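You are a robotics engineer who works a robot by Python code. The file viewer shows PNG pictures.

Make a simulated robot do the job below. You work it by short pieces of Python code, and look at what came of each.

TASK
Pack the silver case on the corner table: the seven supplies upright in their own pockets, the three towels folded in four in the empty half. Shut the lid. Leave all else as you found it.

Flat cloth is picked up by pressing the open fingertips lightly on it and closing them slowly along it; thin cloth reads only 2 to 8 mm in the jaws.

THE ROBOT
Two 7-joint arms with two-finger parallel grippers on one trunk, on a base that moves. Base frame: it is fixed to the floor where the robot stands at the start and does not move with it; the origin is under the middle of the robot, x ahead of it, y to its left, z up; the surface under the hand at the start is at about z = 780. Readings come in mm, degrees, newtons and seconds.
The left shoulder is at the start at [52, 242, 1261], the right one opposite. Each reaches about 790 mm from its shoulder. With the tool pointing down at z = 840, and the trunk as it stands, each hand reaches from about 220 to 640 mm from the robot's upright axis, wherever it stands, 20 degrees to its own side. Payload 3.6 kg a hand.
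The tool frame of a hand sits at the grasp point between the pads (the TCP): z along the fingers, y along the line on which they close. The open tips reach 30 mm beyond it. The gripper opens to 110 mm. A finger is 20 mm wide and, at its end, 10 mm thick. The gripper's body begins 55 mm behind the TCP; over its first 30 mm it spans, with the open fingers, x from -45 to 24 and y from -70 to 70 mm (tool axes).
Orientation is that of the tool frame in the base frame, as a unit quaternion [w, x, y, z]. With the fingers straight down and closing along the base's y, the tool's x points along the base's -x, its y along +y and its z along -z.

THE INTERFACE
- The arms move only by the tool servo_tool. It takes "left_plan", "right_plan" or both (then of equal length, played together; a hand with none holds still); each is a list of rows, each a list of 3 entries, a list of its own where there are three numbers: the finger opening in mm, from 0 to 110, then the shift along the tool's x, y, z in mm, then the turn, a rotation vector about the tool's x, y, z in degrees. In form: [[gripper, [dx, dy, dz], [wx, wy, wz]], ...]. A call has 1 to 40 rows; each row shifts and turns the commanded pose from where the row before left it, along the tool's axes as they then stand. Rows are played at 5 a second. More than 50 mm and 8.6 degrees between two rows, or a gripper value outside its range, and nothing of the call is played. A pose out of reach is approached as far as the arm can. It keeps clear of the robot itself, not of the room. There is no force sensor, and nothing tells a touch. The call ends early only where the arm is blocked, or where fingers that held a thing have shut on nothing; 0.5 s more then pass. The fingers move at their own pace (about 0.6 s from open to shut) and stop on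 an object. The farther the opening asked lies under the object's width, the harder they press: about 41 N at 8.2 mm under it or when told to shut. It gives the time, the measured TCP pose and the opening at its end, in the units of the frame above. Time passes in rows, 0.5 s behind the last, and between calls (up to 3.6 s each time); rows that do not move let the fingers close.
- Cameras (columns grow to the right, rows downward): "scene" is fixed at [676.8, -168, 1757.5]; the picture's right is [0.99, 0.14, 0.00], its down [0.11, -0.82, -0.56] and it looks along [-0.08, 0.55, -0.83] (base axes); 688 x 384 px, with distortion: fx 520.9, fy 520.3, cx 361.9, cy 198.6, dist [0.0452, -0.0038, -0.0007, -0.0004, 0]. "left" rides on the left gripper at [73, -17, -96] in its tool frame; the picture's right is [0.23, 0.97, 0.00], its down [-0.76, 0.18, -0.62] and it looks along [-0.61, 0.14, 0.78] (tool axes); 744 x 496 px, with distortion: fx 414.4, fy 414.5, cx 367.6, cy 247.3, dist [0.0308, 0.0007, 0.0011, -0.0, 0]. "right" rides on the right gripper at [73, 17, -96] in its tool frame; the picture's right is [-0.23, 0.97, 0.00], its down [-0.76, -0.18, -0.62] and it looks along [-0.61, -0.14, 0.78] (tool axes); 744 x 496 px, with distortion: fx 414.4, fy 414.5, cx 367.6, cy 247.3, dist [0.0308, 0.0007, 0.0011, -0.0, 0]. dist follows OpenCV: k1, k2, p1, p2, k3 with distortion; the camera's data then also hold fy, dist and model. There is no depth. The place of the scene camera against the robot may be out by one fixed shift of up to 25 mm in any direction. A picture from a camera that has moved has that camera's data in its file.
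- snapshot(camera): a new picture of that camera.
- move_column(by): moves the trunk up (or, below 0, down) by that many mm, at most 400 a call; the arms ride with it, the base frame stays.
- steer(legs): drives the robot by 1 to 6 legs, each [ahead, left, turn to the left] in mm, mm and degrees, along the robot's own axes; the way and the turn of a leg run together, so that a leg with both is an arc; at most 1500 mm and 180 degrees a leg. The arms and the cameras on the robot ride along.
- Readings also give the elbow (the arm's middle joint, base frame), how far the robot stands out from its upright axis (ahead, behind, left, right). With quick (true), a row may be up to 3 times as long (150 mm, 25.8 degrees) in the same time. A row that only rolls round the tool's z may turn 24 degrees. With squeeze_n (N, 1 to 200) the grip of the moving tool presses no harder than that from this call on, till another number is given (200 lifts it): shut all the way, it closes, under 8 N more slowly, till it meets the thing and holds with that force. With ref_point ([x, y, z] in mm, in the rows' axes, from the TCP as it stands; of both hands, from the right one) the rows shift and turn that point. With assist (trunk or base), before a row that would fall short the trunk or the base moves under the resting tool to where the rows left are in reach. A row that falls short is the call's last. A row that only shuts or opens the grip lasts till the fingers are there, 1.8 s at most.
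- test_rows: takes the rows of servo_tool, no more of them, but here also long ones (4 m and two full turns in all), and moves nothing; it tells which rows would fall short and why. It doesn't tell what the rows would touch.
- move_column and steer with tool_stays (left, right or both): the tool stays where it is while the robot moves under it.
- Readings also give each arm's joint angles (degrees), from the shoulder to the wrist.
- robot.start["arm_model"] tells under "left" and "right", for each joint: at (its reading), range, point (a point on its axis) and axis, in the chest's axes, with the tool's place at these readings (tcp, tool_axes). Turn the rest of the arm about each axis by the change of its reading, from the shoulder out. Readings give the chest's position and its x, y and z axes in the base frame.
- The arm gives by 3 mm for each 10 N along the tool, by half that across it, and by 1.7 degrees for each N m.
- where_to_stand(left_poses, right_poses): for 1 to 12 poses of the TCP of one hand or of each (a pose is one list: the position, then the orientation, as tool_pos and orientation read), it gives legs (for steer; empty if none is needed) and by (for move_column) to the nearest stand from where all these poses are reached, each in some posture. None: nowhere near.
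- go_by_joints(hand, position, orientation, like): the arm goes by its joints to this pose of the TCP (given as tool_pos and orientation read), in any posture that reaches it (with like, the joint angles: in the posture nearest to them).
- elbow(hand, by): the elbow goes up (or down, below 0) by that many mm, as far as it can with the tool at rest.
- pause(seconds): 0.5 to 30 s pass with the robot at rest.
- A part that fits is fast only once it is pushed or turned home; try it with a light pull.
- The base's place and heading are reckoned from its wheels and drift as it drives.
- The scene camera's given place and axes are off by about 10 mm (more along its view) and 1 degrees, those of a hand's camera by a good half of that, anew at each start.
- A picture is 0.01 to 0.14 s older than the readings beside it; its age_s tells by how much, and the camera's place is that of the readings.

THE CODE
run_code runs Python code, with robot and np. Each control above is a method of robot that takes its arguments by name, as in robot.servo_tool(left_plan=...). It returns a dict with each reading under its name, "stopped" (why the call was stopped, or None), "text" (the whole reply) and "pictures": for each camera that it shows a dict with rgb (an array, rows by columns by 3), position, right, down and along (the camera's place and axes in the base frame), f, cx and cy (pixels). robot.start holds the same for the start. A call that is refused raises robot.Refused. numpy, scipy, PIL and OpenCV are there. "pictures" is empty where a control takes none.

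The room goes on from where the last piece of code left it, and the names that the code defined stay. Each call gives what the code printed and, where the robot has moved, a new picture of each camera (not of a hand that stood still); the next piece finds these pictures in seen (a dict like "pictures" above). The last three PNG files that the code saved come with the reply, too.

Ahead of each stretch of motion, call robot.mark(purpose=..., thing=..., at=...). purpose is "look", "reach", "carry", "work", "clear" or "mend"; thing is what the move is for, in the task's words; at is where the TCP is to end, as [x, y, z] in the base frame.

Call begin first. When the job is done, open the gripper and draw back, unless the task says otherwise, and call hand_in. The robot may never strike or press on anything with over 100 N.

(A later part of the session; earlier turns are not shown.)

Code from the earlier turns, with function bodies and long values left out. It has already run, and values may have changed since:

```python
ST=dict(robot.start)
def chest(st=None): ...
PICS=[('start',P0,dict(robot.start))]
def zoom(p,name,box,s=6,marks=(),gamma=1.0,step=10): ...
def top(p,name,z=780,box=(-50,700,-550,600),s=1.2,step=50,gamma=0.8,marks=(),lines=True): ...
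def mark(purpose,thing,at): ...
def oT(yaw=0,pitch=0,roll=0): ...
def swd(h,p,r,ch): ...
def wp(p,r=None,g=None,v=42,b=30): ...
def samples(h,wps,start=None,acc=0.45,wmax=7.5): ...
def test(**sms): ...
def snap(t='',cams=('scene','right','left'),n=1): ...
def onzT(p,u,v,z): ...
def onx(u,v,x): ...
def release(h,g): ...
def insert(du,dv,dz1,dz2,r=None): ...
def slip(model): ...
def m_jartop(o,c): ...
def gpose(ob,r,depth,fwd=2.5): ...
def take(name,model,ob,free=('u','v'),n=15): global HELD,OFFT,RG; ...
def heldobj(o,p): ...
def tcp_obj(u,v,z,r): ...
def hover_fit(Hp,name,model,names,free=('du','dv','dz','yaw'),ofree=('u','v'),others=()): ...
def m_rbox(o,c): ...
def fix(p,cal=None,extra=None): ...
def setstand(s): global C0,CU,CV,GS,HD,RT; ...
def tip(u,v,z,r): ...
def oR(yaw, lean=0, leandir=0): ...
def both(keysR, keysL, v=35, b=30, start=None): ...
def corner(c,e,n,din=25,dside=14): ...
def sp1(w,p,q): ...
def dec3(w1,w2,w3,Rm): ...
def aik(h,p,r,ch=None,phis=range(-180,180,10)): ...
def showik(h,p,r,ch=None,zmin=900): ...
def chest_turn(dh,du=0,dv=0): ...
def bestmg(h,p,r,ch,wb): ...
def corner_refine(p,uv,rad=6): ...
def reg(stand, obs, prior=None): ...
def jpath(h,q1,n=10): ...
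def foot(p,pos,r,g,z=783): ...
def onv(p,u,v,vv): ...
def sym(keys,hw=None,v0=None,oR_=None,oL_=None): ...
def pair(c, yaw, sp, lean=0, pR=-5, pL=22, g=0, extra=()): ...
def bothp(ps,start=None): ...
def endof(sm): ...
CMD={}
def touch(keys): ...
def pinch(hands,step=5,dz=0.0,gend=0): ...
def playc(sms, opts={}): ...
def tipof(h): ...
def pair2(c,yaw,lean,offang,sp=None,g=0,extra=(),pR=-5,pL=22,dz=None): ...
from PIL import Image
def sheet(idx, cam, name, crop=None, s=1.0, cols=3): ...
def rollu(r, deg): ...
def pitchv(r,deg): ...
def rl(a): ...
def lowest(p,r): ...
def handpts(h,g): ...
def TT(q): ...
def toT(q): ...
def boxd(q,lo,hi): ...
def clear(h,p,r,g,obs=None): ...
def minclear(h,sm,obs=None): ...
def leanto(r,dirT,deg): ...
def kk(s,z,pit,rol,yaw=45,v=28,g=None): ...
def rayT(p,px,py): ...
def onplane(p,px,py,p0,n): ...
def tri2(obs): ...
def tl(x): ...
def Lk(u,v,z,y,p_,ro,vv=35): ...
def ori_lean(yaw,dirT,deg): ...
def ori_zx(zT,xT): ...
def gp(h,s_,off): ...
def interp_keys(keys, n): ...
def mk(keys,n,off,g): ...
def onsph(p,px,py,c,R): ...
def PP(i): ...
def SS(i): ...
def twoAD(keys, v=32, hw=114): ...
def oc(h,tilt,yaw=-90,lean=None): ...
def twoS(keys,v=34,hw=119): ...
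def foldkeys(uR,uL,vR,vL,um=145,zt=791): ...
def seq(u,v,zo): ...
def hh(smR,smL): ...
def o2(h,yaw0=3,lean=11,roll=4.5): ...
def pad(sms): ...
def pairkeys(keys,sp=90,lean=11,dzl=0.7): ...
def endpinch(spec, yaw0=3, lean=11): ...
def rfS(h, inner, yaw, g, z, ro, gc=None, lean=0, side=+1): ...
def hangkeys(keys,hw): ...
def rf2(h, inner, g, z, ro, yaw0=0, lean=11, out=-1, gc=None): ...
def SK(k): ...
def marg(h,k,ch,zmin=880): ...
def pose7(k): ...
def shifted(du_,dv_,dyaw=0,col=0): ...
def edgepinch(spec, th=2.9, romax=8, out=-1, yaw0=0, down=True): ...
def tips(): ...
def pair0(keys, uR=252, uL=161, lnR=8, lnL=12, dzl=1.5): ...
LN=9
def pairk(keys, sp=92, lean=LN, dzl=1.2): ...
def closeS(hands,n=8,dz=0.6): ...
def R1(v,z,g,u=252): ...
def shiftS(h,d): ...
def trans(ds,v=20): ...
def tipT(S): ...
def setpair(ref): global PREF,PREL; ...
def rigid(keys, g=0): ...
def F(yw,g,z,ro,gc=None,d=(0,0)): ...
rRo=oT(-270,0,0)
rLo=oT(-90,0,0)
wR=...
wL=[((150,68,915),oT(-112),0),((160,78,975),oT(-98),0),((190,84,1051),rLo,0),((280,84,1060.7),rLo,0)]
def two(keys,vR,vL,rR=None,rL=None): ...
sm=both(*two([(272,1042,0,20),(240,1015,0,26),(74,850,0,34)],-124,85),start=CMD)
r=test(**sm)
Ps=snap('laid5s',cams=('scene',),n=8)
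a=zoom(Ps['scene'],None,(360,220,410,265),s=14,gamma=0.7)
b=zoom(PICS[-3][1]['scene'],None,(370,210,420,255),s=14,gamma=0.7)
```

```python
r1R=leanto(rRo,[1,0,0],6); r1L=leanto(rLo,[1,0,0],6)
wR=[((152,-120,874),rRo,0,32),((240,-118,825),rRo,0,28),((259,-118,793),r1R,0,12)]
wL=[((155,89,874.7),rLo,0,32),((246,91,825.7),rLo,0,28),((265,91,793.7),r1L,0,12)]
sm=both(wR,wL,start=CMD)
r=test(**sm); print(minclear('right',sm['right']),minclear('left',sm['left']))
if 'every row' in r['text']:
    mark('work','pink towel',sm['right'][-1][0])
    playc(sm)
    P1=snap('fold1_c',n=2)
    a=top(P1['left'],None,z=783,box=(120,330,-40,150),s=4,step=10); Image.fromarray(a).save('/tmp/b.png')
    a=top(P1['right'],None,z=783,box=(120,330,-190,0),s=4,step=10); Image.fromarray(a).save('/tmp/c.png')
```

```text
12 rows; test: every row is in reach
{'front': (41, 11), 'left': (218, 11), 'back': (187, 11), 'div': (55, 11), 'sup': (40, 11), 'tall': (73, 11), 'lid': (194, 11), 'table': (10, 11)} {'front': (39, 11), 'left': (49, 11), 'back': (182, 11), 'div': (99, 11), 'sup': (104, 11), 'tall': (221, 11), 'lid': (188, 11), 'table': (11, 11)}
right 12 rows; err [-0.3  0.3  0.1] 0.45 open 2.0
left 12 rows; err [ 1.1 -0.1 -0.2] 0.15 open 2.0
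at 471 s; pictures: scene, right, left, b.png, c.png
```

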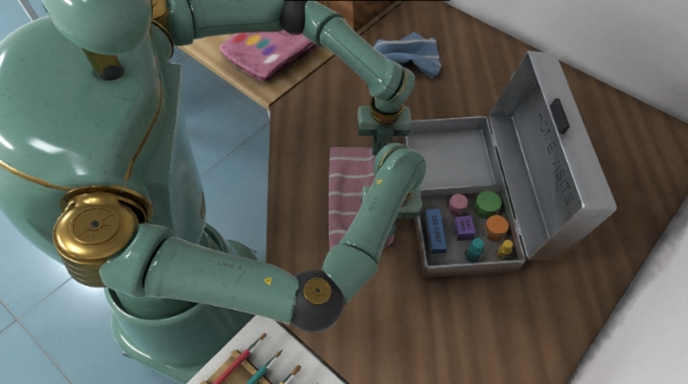

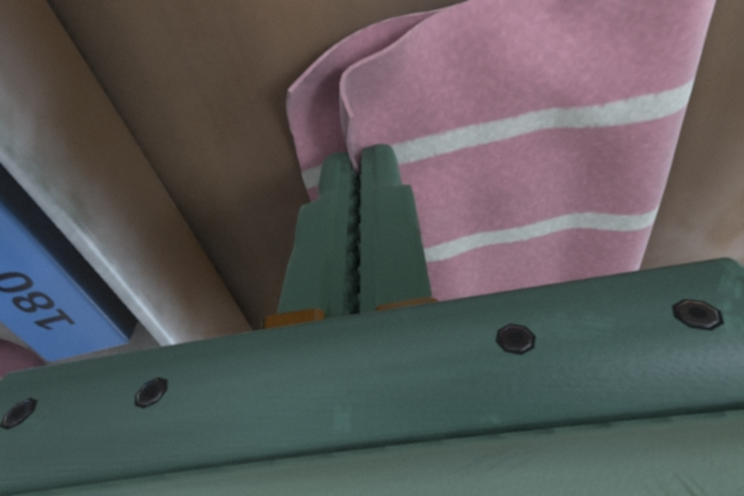

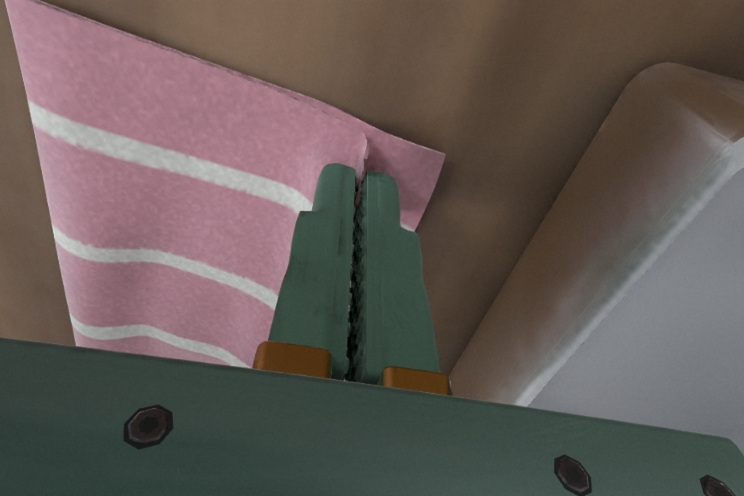

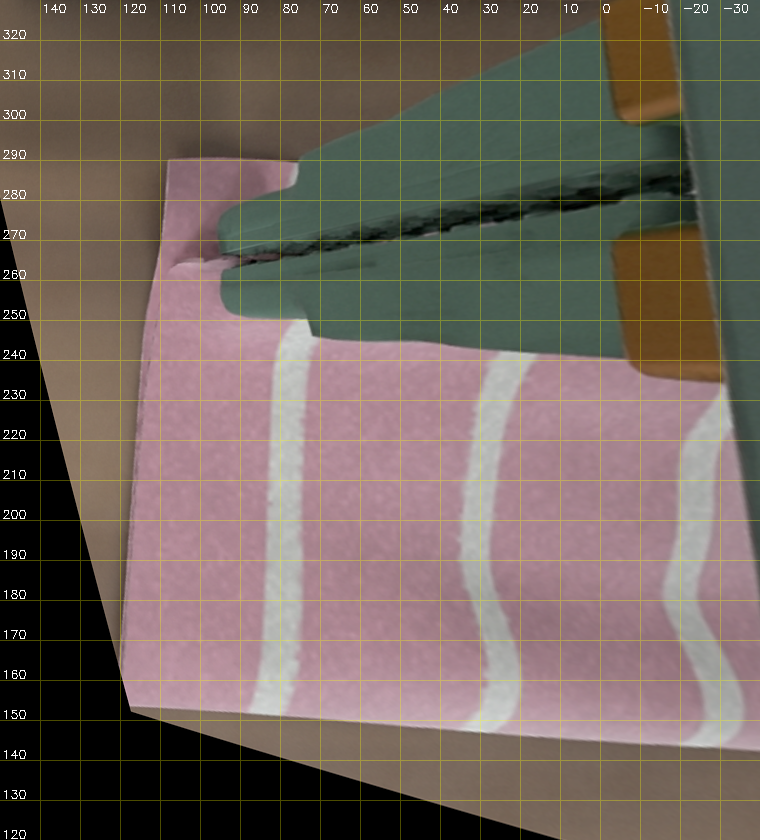

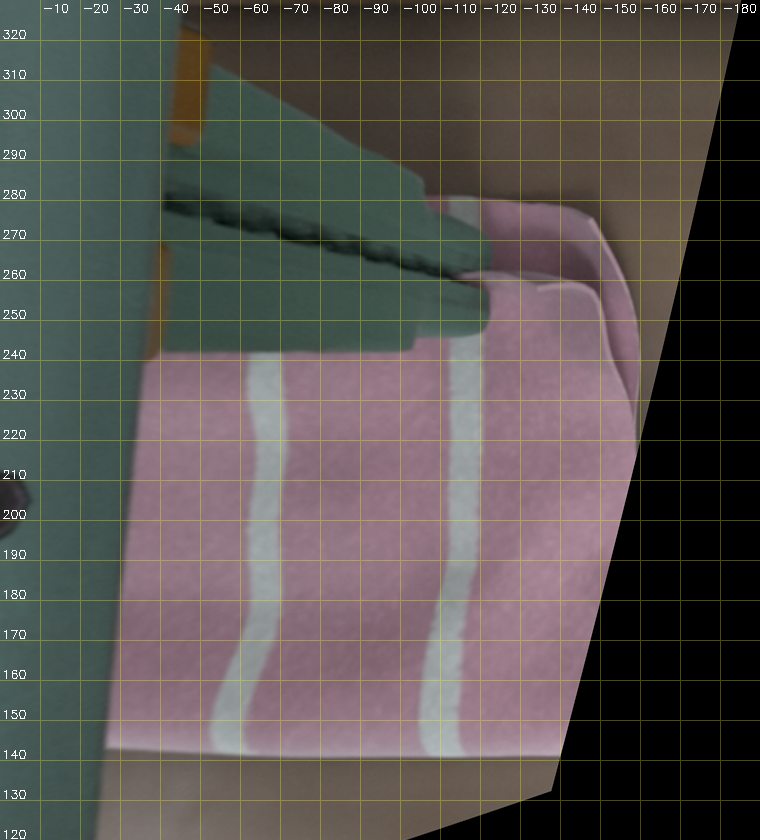

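```python
rel=both([((260,-118,789.5),r1R,0,8,0),((270,-118,792),r1R,26,6,0)],[((266,91,790.5),r1L,0,8,0),((276,91,793),r1L,26,6,0)],start=CMD)
st={h:rel[h][-1] for h in rel}
rPR=oT(-180,LN,0); rPL=oT(0,LN,0)
sR=samples('right',[wp(tip(270,-118,835,rRo),rRo,30,v=20,b=15),wp(tip(272,-85,838,oT(-200,7,0)),oT(-200,7,0),40,v=30,b=20),wp(tip(270,-25,818,rPR),rPR,42,v=22)],start=st['right'])
sL=samples('left',[wp(tip(272,91,835,rLo),rLo,30,v=20,b=20),wp(tip(175,70,842,oT(-25,8,0)),oT(-25,8,0),40,v=30,b=30),wp(tip(166,-25,819,rPL),rPL,42,v=25)],start=st['left'])
sm=pad({'right':rel['right']+sR,'left':rel['left']+sL})
r=test(**sm); print(len(sR),len(sL),hh(sm['right'],sm['left'])); print(minclear('right',sm['right']),minclear('left',sm['left']))
if 'every row' in r['text'] and min(hh(sm['right'],sm['left']))>18:
    mark('reach','pink towel',sm['right'][-1][0])
    playc(sm); tips()
    P1=snap('pre_mid2',n=2)
    a=top(P1['left'],None,z=784,box=(120,310,-180,130),s=3,step=20); Image.fromarray(a).save('/tmp/b.png')
    a=top(P1['right'],None,z=783,box=(120,310,-180,130),s=3,step=20); Image.fromarray(a).save('/tmp/c.png')
```

```text
20 rows; test: every row is in reach
16 17 [119, 119, 119, 119, 119, 113, 110, 107, 102, 99, 94, 91, 87, 81, 73, 58, 43, 36, 39, 42]
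{'front': (21, 2), 'left': (120, 18), 'back': (159, 18), 'div': (40, 15), 'sup': (26, 2), 'tall': (63, 2), 'lid': (160, 19), 'table': (7, 0)} {'front': (15, 2), 'left': (41, 2), 'back': (171, 2), 'div': (98, 0), 'sup': (103, 0), 'tall': (218, 2), 'lid': (177, 2), 'table': (8, 0)}
right 20 rows; err [0.1 1.  0.2] 0.37 open 42.9
left 20 rows; err [0.9 0.1 0.6] 0.45 open 41.0
{'right': ([269.9, -24.2, 818.2], 42.9), 'left': ([166.7, -25.0, 819.5], 41.0)}
at 475 s; pictures: scene, right, left, b.png, c.png
```

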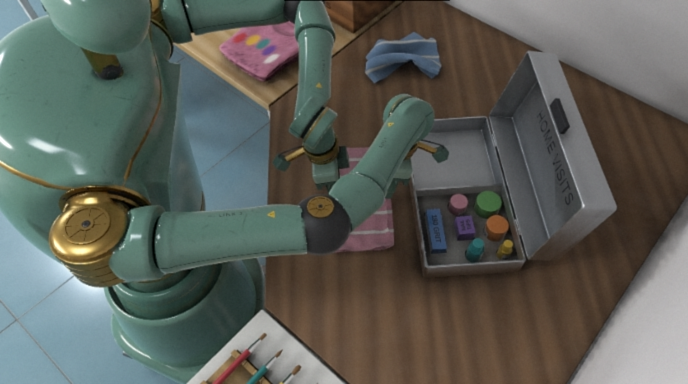

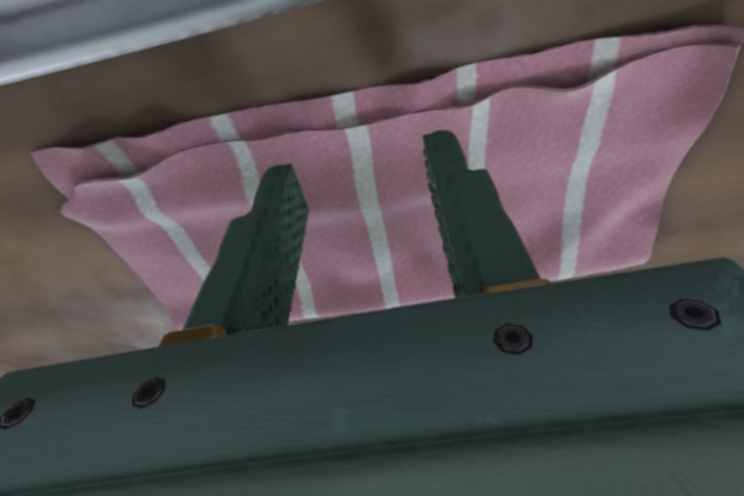

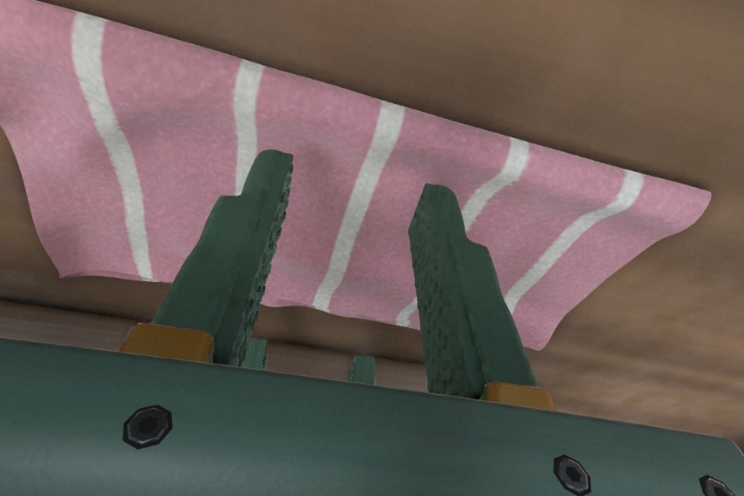

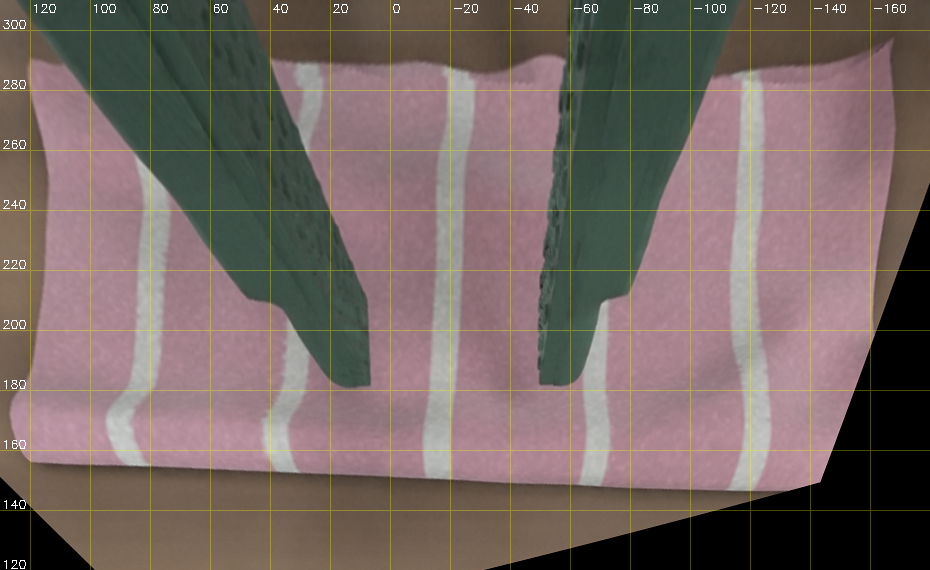

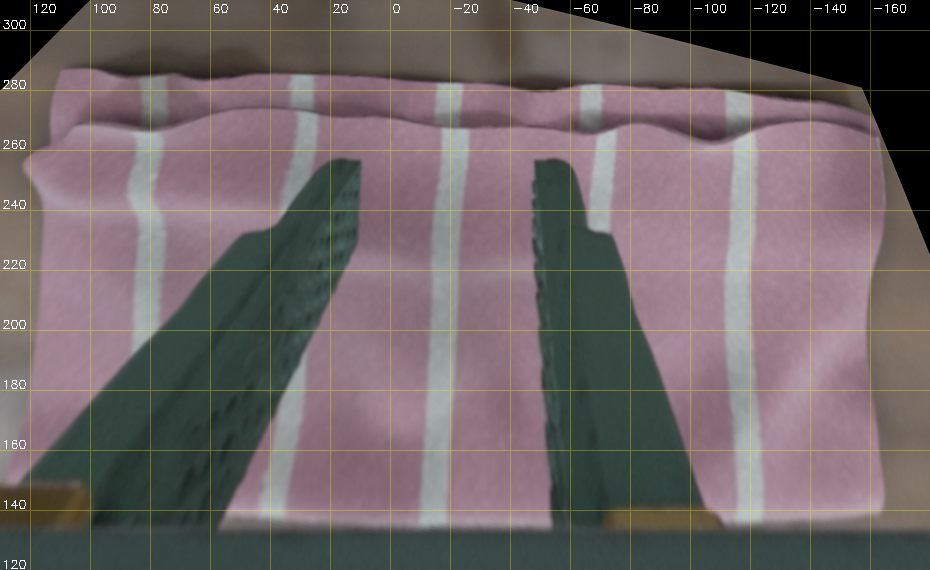

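```python
rPR=oT(-181.5,LN,0); rPL=oT(-1.5,LN,0)
sm=both([((269,-25.8,794),rPR,42,15,0),((269,-25.8,781.4),rPR,42,4)],[((167,-22.5,796),rPL,42,15,0),((167,-22.5,784.3),rPL,42,4)],start=CMD)
playc(sm); tips()
mark('work','pink towel',sm['right'][-1][0])
playc({h:[(CMD[h][0],CMD[h][1],g) for g in (38,34,30,26,22,18)] for h in sm}); tips()
P1=snap('mid2_half',cams=('right','left'),n=2)
zoom(P1['right'],'/tmp/a.png',(240,70,470,230),s=4.5,gamma=0.7); zoom(P1['left'],'/tmp/b.png',(250,90,480,250),s=4.5,gamma=0.7)
```

```text
right 6 rows; err [-0.   1.1  2.5] 0.39 open 40.2
left 6 rows; err [ 0.6 -0.2  1.7] 0.28 open 41.0
{'right': ([269.2, -24.8, 783.8], 40.2), 'left': ([167.6, -22.7, 786.0], 41.0)}
right 6 rows; err [-0.2  0.9  2.4] 0.25 open 18.3
left 6 rows; err [ 0.2 -0.7  1.7] 0.31 open 17.6
{'right': ([268.9, -24.9, 783.7], 18.3), 'left': ([167.3, -23.1, 786.0], 17.6)}
at 480 s; pictures: scene, right, left, a.png, b.png
```

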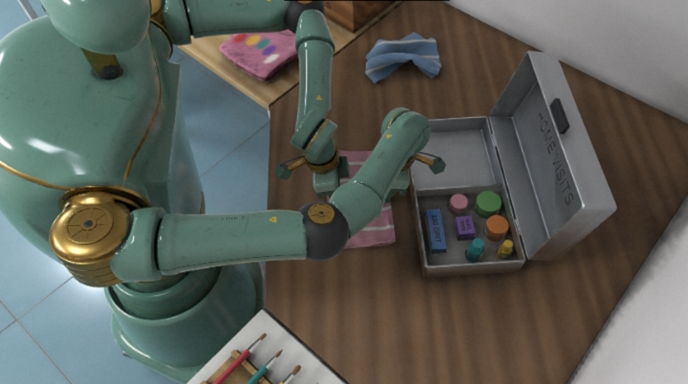

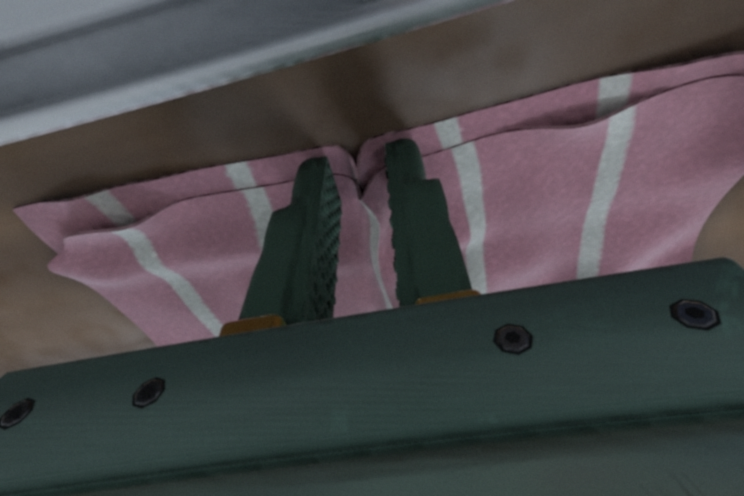

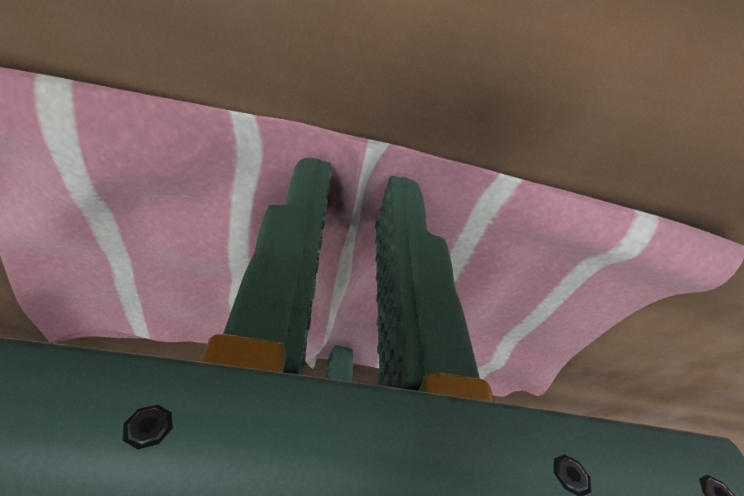

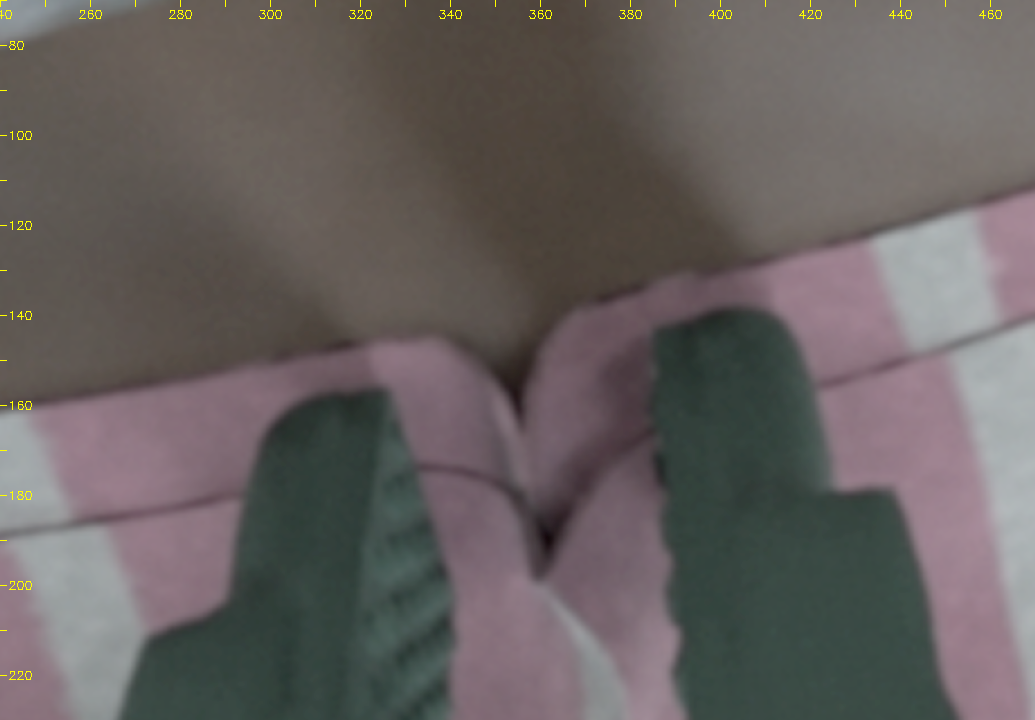

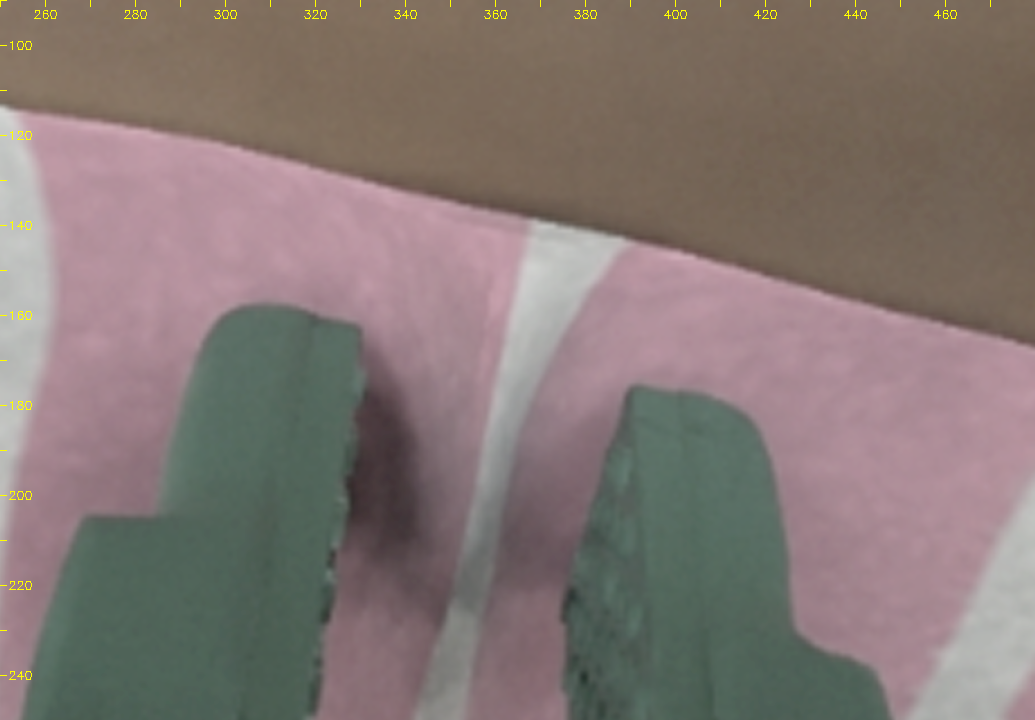

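```python
playc({h:[(CMD[h][0]+[0,0,dz],CMD[h][1],g) for g,dz in ((14,0),(10,0.2),(5,0.4),(0,0.6),(0,0.8),(0,0.8))] for h in ('right','left')}); tips()
P1=snap('mid2_shut',cams=('right','left'),n=2)
a=zoom(P1['right'],None,(270,80,450,220),s=3.3,gamma=0.7); b=zoom(P1['left'],None,(270,90,450,230),s=3.3,gamma=0.7); Image.fromarray(np.hstack([a,b])).save('/tmp/a.png')
```

```text
right 6 rows; err [0.  0.8 1.7] 0.19 open 2.3
left 6 rows; err [ 0.7 -0.3  0.9] 0.4 open 2.0
{'right': ([269.1, -25.0, 783.9], 2.3), 'left': ([167.7, -23.0, 786.0], 2.0)}
at 482 s; pictures: scene, right, left, a.png
```

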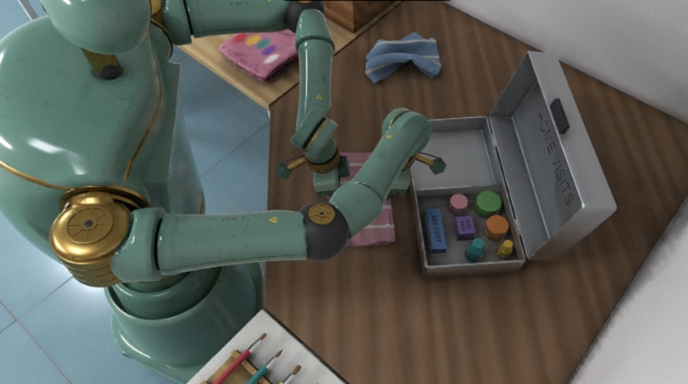

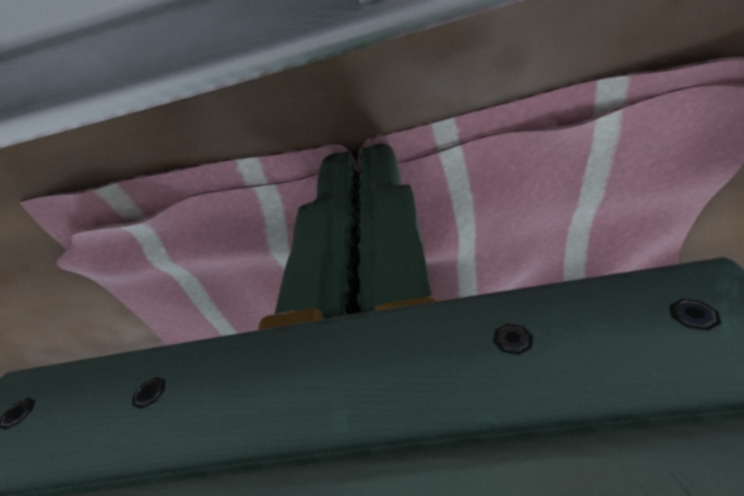

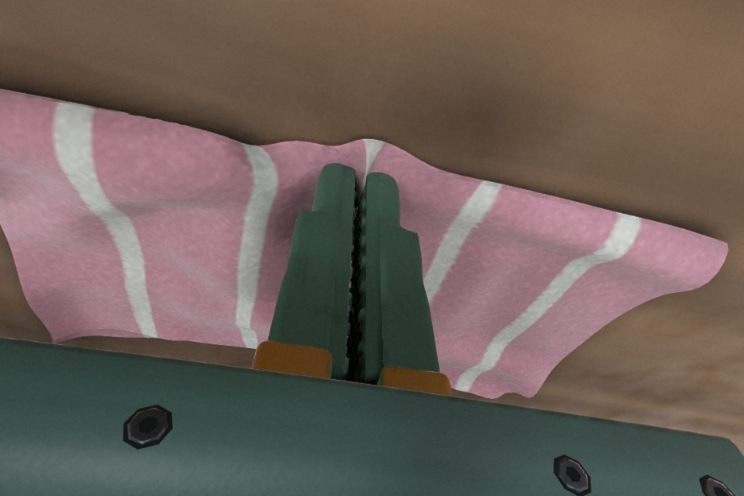

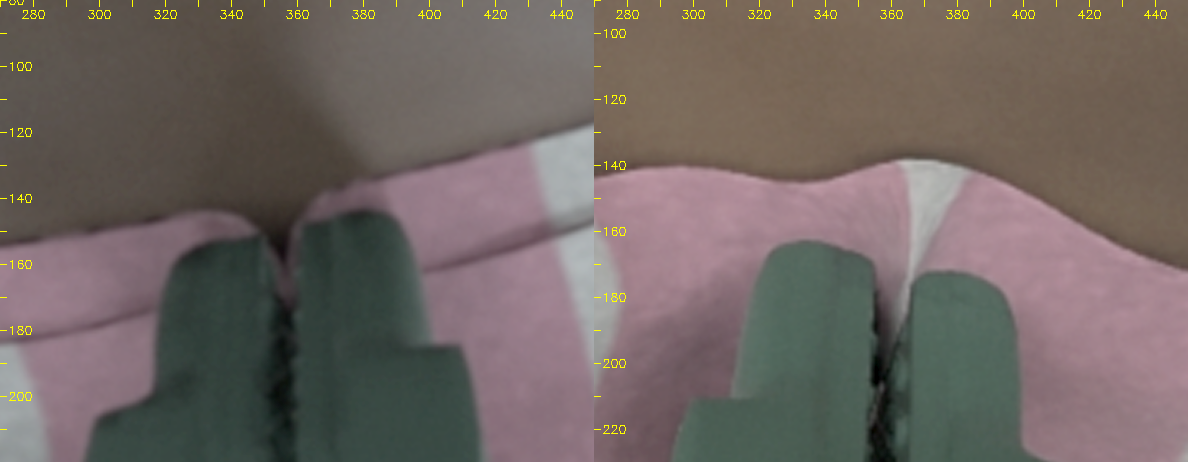

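```python
sm=trans([(0,0,40),(0,0,145)],v=16)
r=test(**sm)
playc(sm); tips()
P1=snap('mid2_hang',n=1)
zoom(P1['right'],'/tmp/a.png',(240,0,480,240),s=4,gamma=0.7); zoom(P1['left'],'/tmp/b.png',(240,0,480,240),s=4,gamma=0.7)
```

```text
11 rows; test: every row is in reach
right 11 rows; err [ 0.1  0.7 -0.2] 0.14 open 2.3
left 11 rows; err [1.  0.1 0.7] 0.14 open 2.0
{'right': ([269.2, -25.1, 927.0], 2.3), 'left': ([168.0, -22.3, 930.8], 2.0)}
at 485 s; pictures: scene, right, left, a.png, b.png
```

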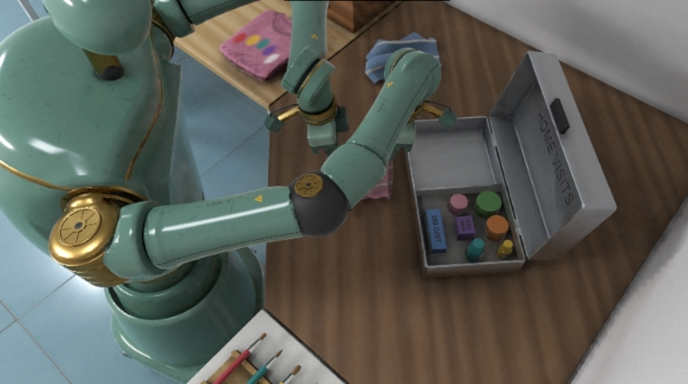

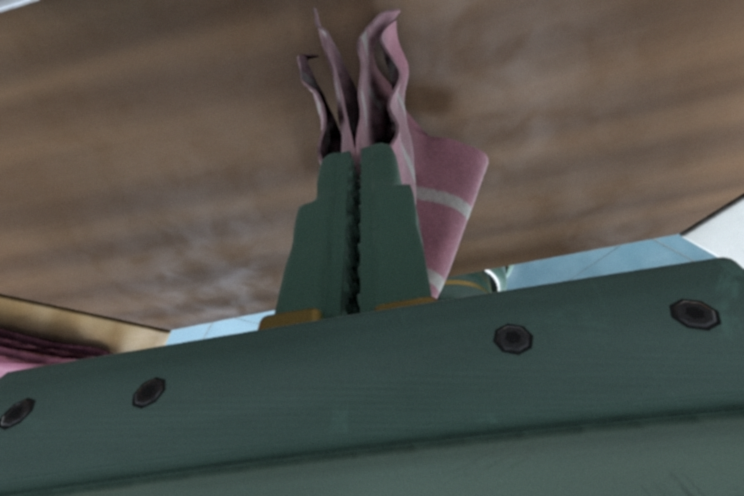

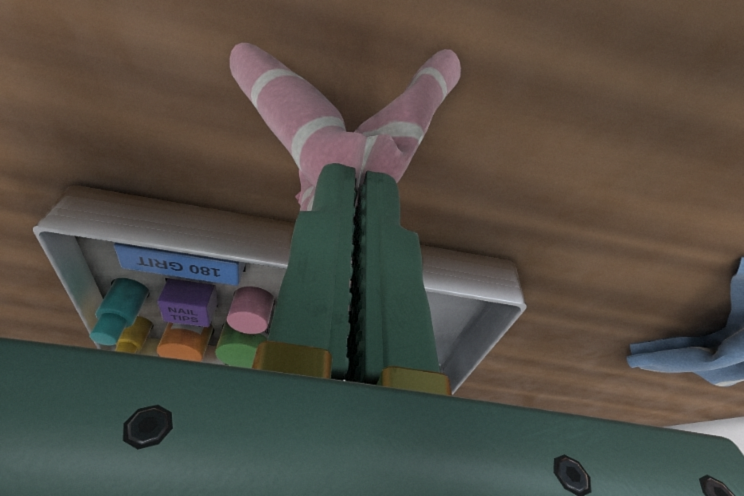

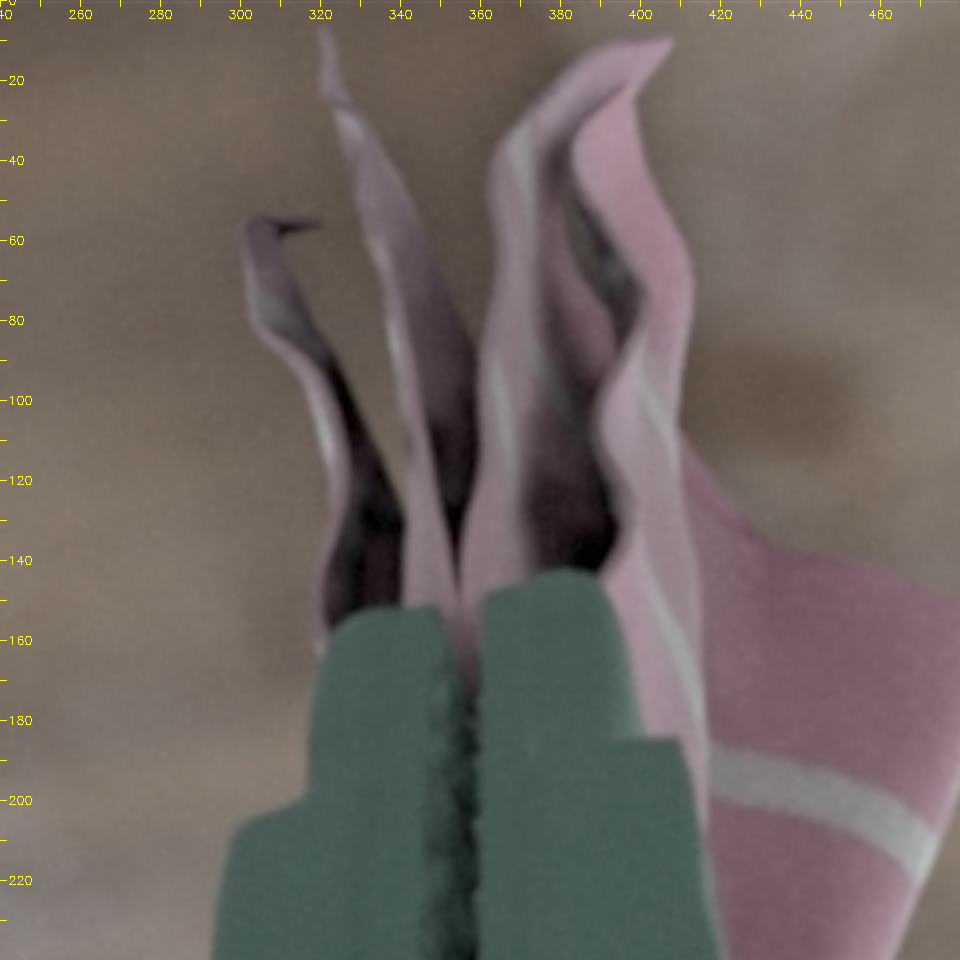

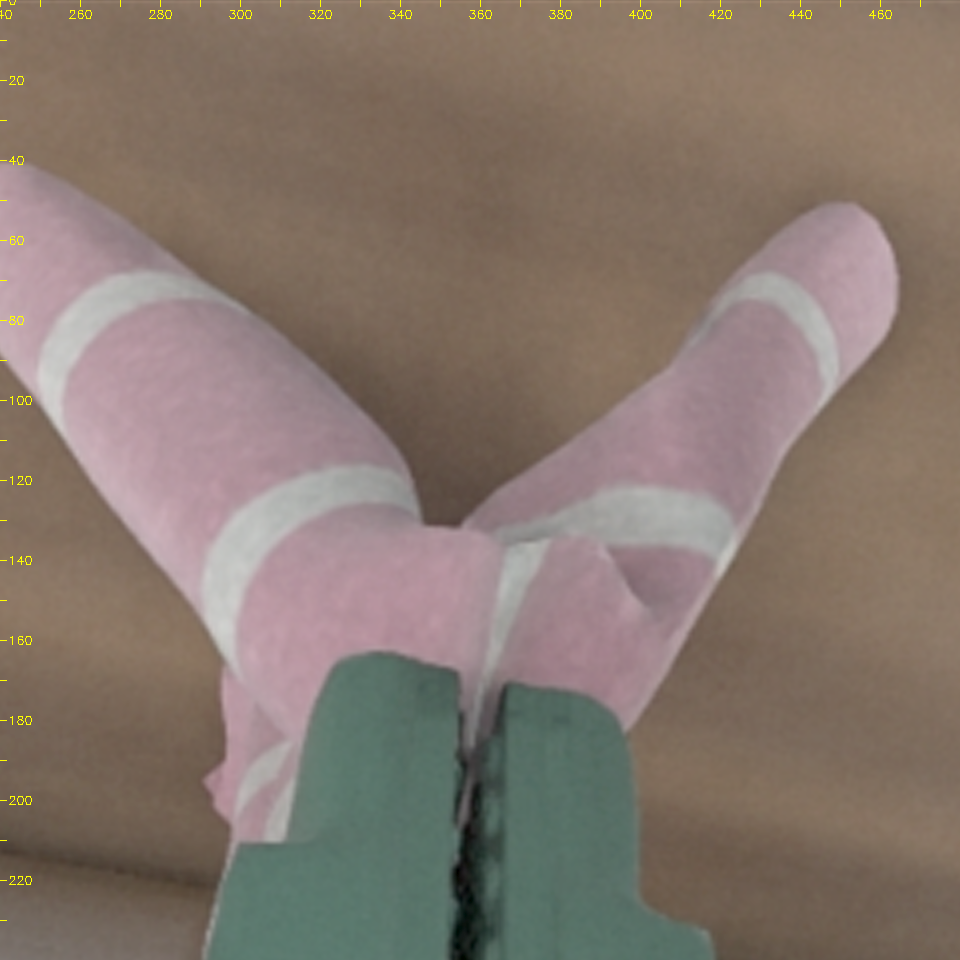

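```python
c0=(tipT(CMD['right'])+tipT(CMD['left']))/2; setpair((c0[0],c0[1],tipT(CMD['right'])[2])); print(PREF,PREL['right'][0],PREL['left'][0])
TH=-88.4
keysA=[(232,15,932,-45,0),(250,47,922,TH,4,26),(330,47,912,TH,12,20),(385,47,868,TH,22,18),(425,47,836,TH,29,14)]
keysB=[(466,47,806,TH,34,12)]
smA=both(*rigid(keysA),start=CMD); smB=both(*rigid(keysB),start={h:smA[h][-1] for h in smA})
sm={h:smA[h]+smB[h] for h in smA}
r=test(**sm); print(len(smA['right'])); print(minclear('right',sm['right']));print(minclear('left',sm['left']))
print([int(swd('right',s[0],s[1],chest())) for s in sm['right']]);print([int(swd('left',s[0],s[1],chest())) for s in sm['left']])
```

```text
[218.  -24.2 927.2] [51.  -1.7  0. ] [-51.    1.7   2.9]
31 rows; test: every row is in reach
26
{'front': (24, 28), 'left': (115, 30), 'back': (46, 30), 'div': (10, 30), 'sup': (9, 30), 'tall': (53, 30), 'lid': (55, 30), 'table': (17, 30)}
{'front': (26, 28), 'left': (9, 30), 'back': (47, 30), 'div': (110, 30), 'sup': (118, 30), 'tall': (233, 30), 'lid': (56, 30), 'table': (20, 30)}
[540, 539, 537, 534, 530, 527, 523, 518, 510, 502, 494, 487, 482, 479, 483, 494, 505, 514, 520, 524, 528, 533, 537, 542, 547, 550, 554, 561, 567, 574, 578]
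[393, 390, 388, 385, 383, 383, 386, 390, 394, 400, 407, 416, 424, 432, 441, 452, 464, 475, 481, 485, 490, 495, 500, 505, 510, 513, 518, 525, 532, 539, 544]
at 486 s; pictures: scene
```

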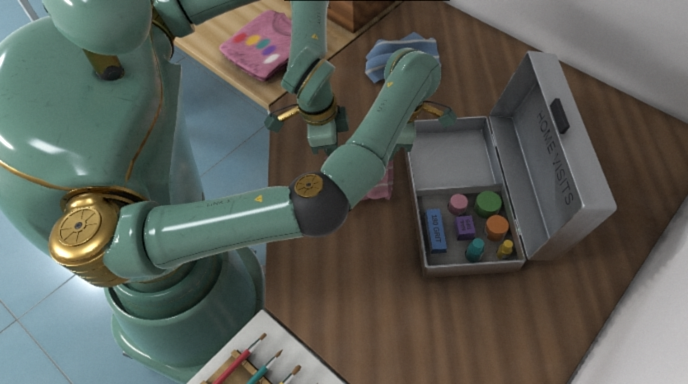

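```python
PREL={'right':(PREL['right'][0],oT(-181.5,5,0)),'left':(PREL['left'][0]-[0,0,1.5],oT(-1.5,5,0))}
keysB=[(466,47,808,TH,34,12)]
smA=both(*rigid(keysA),start=CMD); smB=both(*rigid(keysB),start={h:smA[h][-1] for h in smA})
sm={h:smA[h]+smB[h] for h in smA}
r=test(**sm); print(minclear('right',sm['right']));print(minclear('left',sm['left'])); print(min(hh(sm['right'],sm['left'])))
if 'every row' in r['text'] and min(hh(sm['right'],sm['left']))>18:
    mark('carry','pink towel',smB['right'][-1][0])
    playc(smA); tips()
    P1=snap('comb1',n=1)
    zoom(P1['scene'],'/tmp/c.png',(380,100,520,220),s=6,gamma=0.7)
```

```text
31 rows; test: every row is in reach
{'front': (26, 28), 'left': (109, 30), 'back': (46, 30), 'div': (15, 30), 'sup': (16, 30), 'tall': (64, 30), 'lid': (55, 30), 'table': (20, 30)}
{'front': (27, 28), 'left': (15, 30), 'back': (47, 30), 'div': (104, 30), 'sup': (111, 30), 'tall': (226, 30), 'lid': (55, 30), 'table': (21, 30)}
20
right 26 rows; err [-0.4  0.6  0.4] 0.36 open 2.3
left 26 rows; err [0.4 0.1 0. ] 0.33 open 2.0
{'right': ([424.4, -3.5, 836.3], 2.3), 'left': ([424.9, 98.2, 837.3], 2.0)}
at 492 s; pictures: scene, right, left, c.png
```

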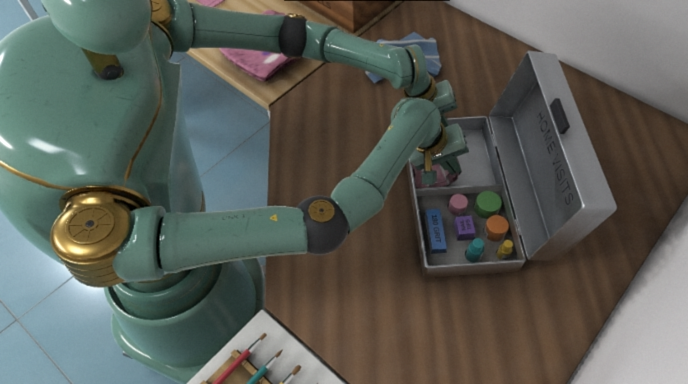

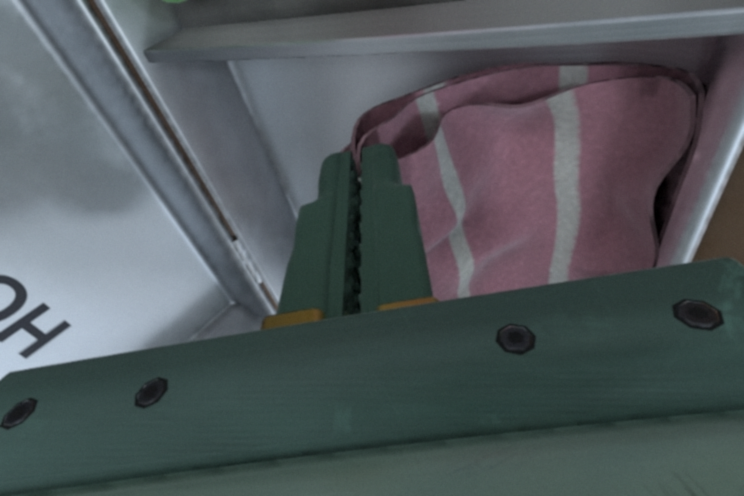

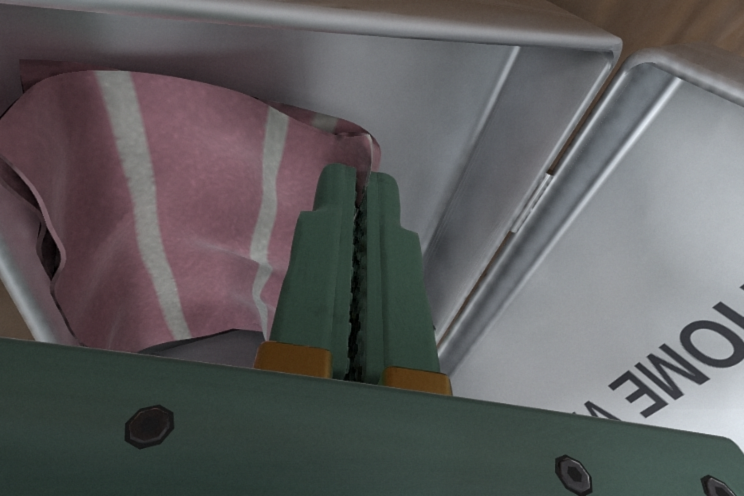

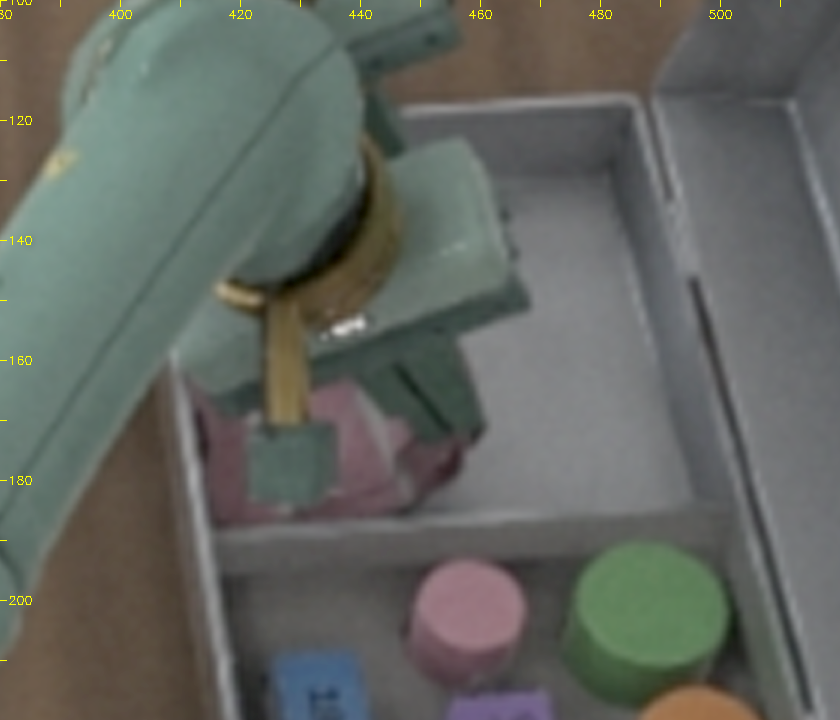

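```python
smB=both(*rigid([(476,47,810,TH,38,12)]),start=CMD)
r=test(**smB); print(minclear('right',smB['right']));print(minclear('left',smB['left']))
if 'every row' in r['text']:
    playc(smB); tips()
    P1=snap('comb2',n=2)
    zoom(P1['scene'],'/tmp/c.png',(380,100,520,220),s=6,gamma=0.7)
```

```text
6 rows; test: every row is in reach
{'front': (27, 3), 'left': (108, 5), 'back': (37, 5), 'div': (10, 5), 'sup': (15, 5), 'tall': (61, 5), 'lid': (45, 5), 'table': (22, 5)}
{'front': (28, 3), 'left': (13, 5), 'back': (37, 5), 'div': (103, 5), 'sup': (111, 5), 'tall': (226, 5), 'lid': (45, 5), 'table': (23, 5)}
right 6 rows; err [-0.3  0.9  0.1] 0.33 open 2.3
left 6 rows; err [ 1.  -0.1  0.1] 0.08 open 2.0
{'right': ([475.4, -3.1, 809.9], 2.3), 'left': ([476.3, 98.0, 811.4], 2.0)}
at 494 s; pictures: scene, right, left, c.png
```

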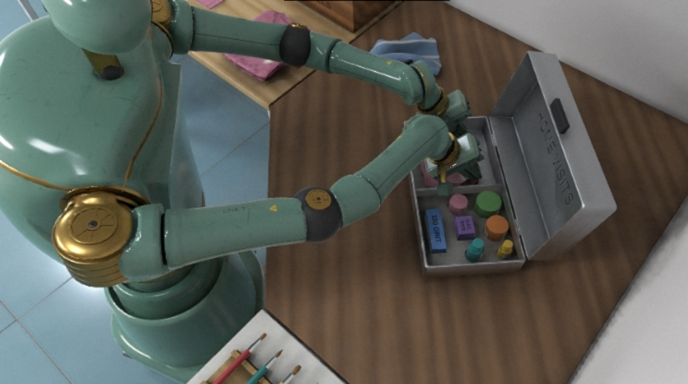

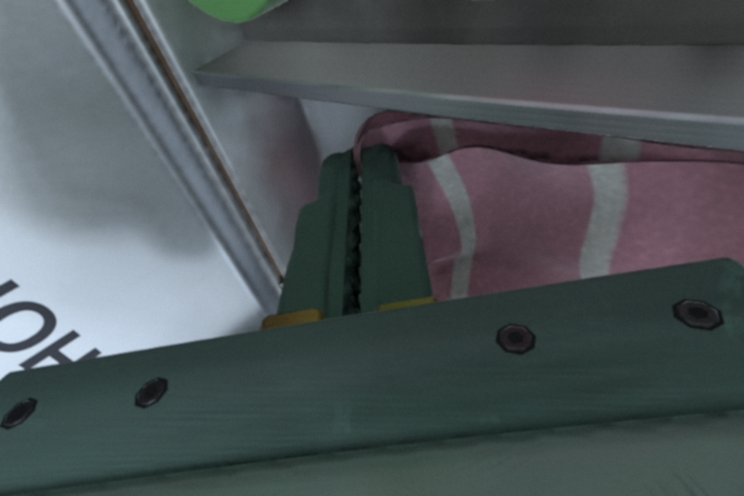

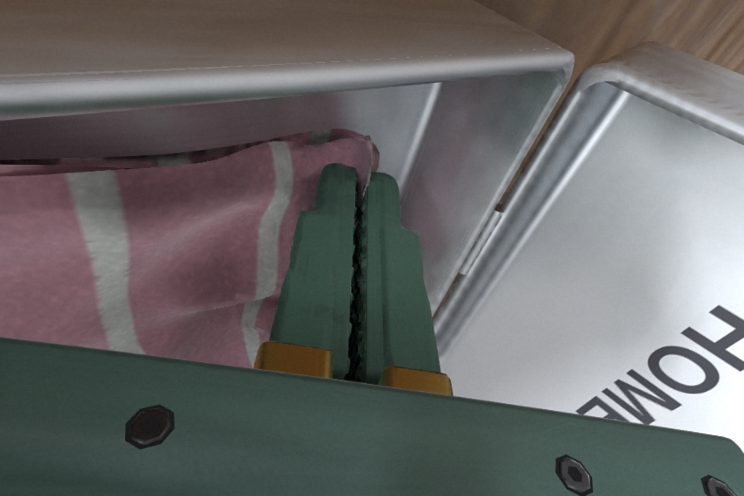

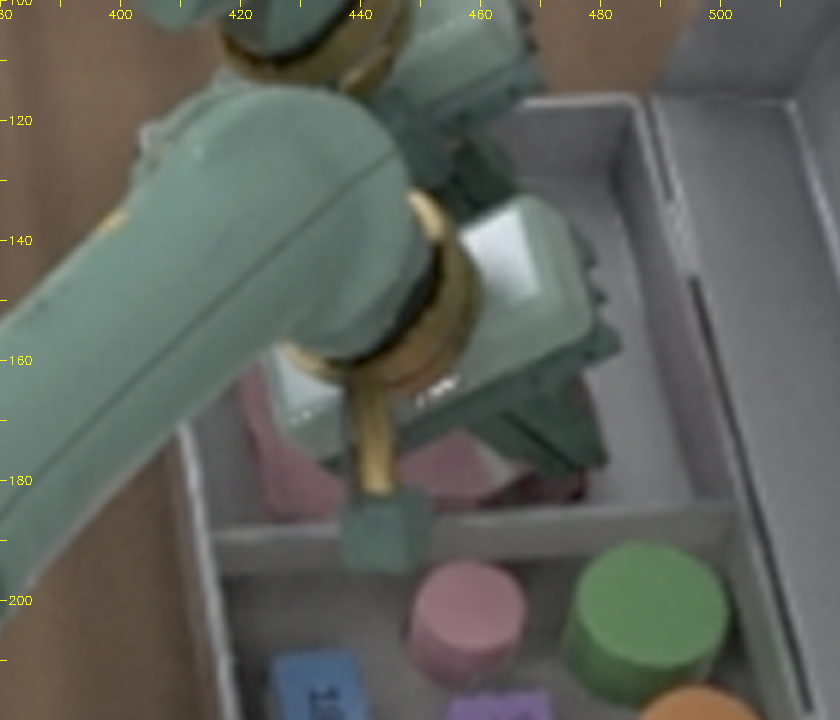

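```python
keys=[(484,47,816,TH,38,5,0,24),(488,47,838,TH,38,10,8,26),(440,52,905,TH,30,26,30,28),(400,60,935,TH,22,26,30,28)]
sm=both(*rigid(keys),start=CMD)
r=test(**sm); print(minclear('right',sm['right']));print(minclear('left',sm['left'])); print(min(hh(sm['right'],sm['left'])))
if 'every row' in r['text']:
    mark('clear','pink towel',sm['right'][-1][0])
    playc(sm); tips()
    P1=snap('pink_in',n=2)
    zoom(P1['scene'],'/tmp/c.png',(380,100,520,220),s=6,gamma=0.7)
```

```text
11 rows; test: every row is in reach
{'front': (35, 0), 'left': (108, 0), 'back': (18, 2), 'div': (13, 0), 'sup': (15, 0), 'tall': (60, 1), 'lid': (25, 2), 'table': (20, 1)}
{'front': (36, 0), 'left': (14, 0), 'back': (19, 2), 'div': (103, 0), 'sup': (111, 0), 'tall': (226, 0), 'lid': (26, 2), 'table': (22, 1)}
27
right 11 rows; err [-0.2  1.2  0.3] 0.16 open 28.5
left 11 rows; err [ 0.9 -0.1  0.2] 0.18 open 27.3
{'right': ([399.6, 10.2, 935.2], 28.5), 'left': ([400.6, 111.0, 936.6], 27.3)}
at 496 s; pictures: scene, right, left, c.png
```

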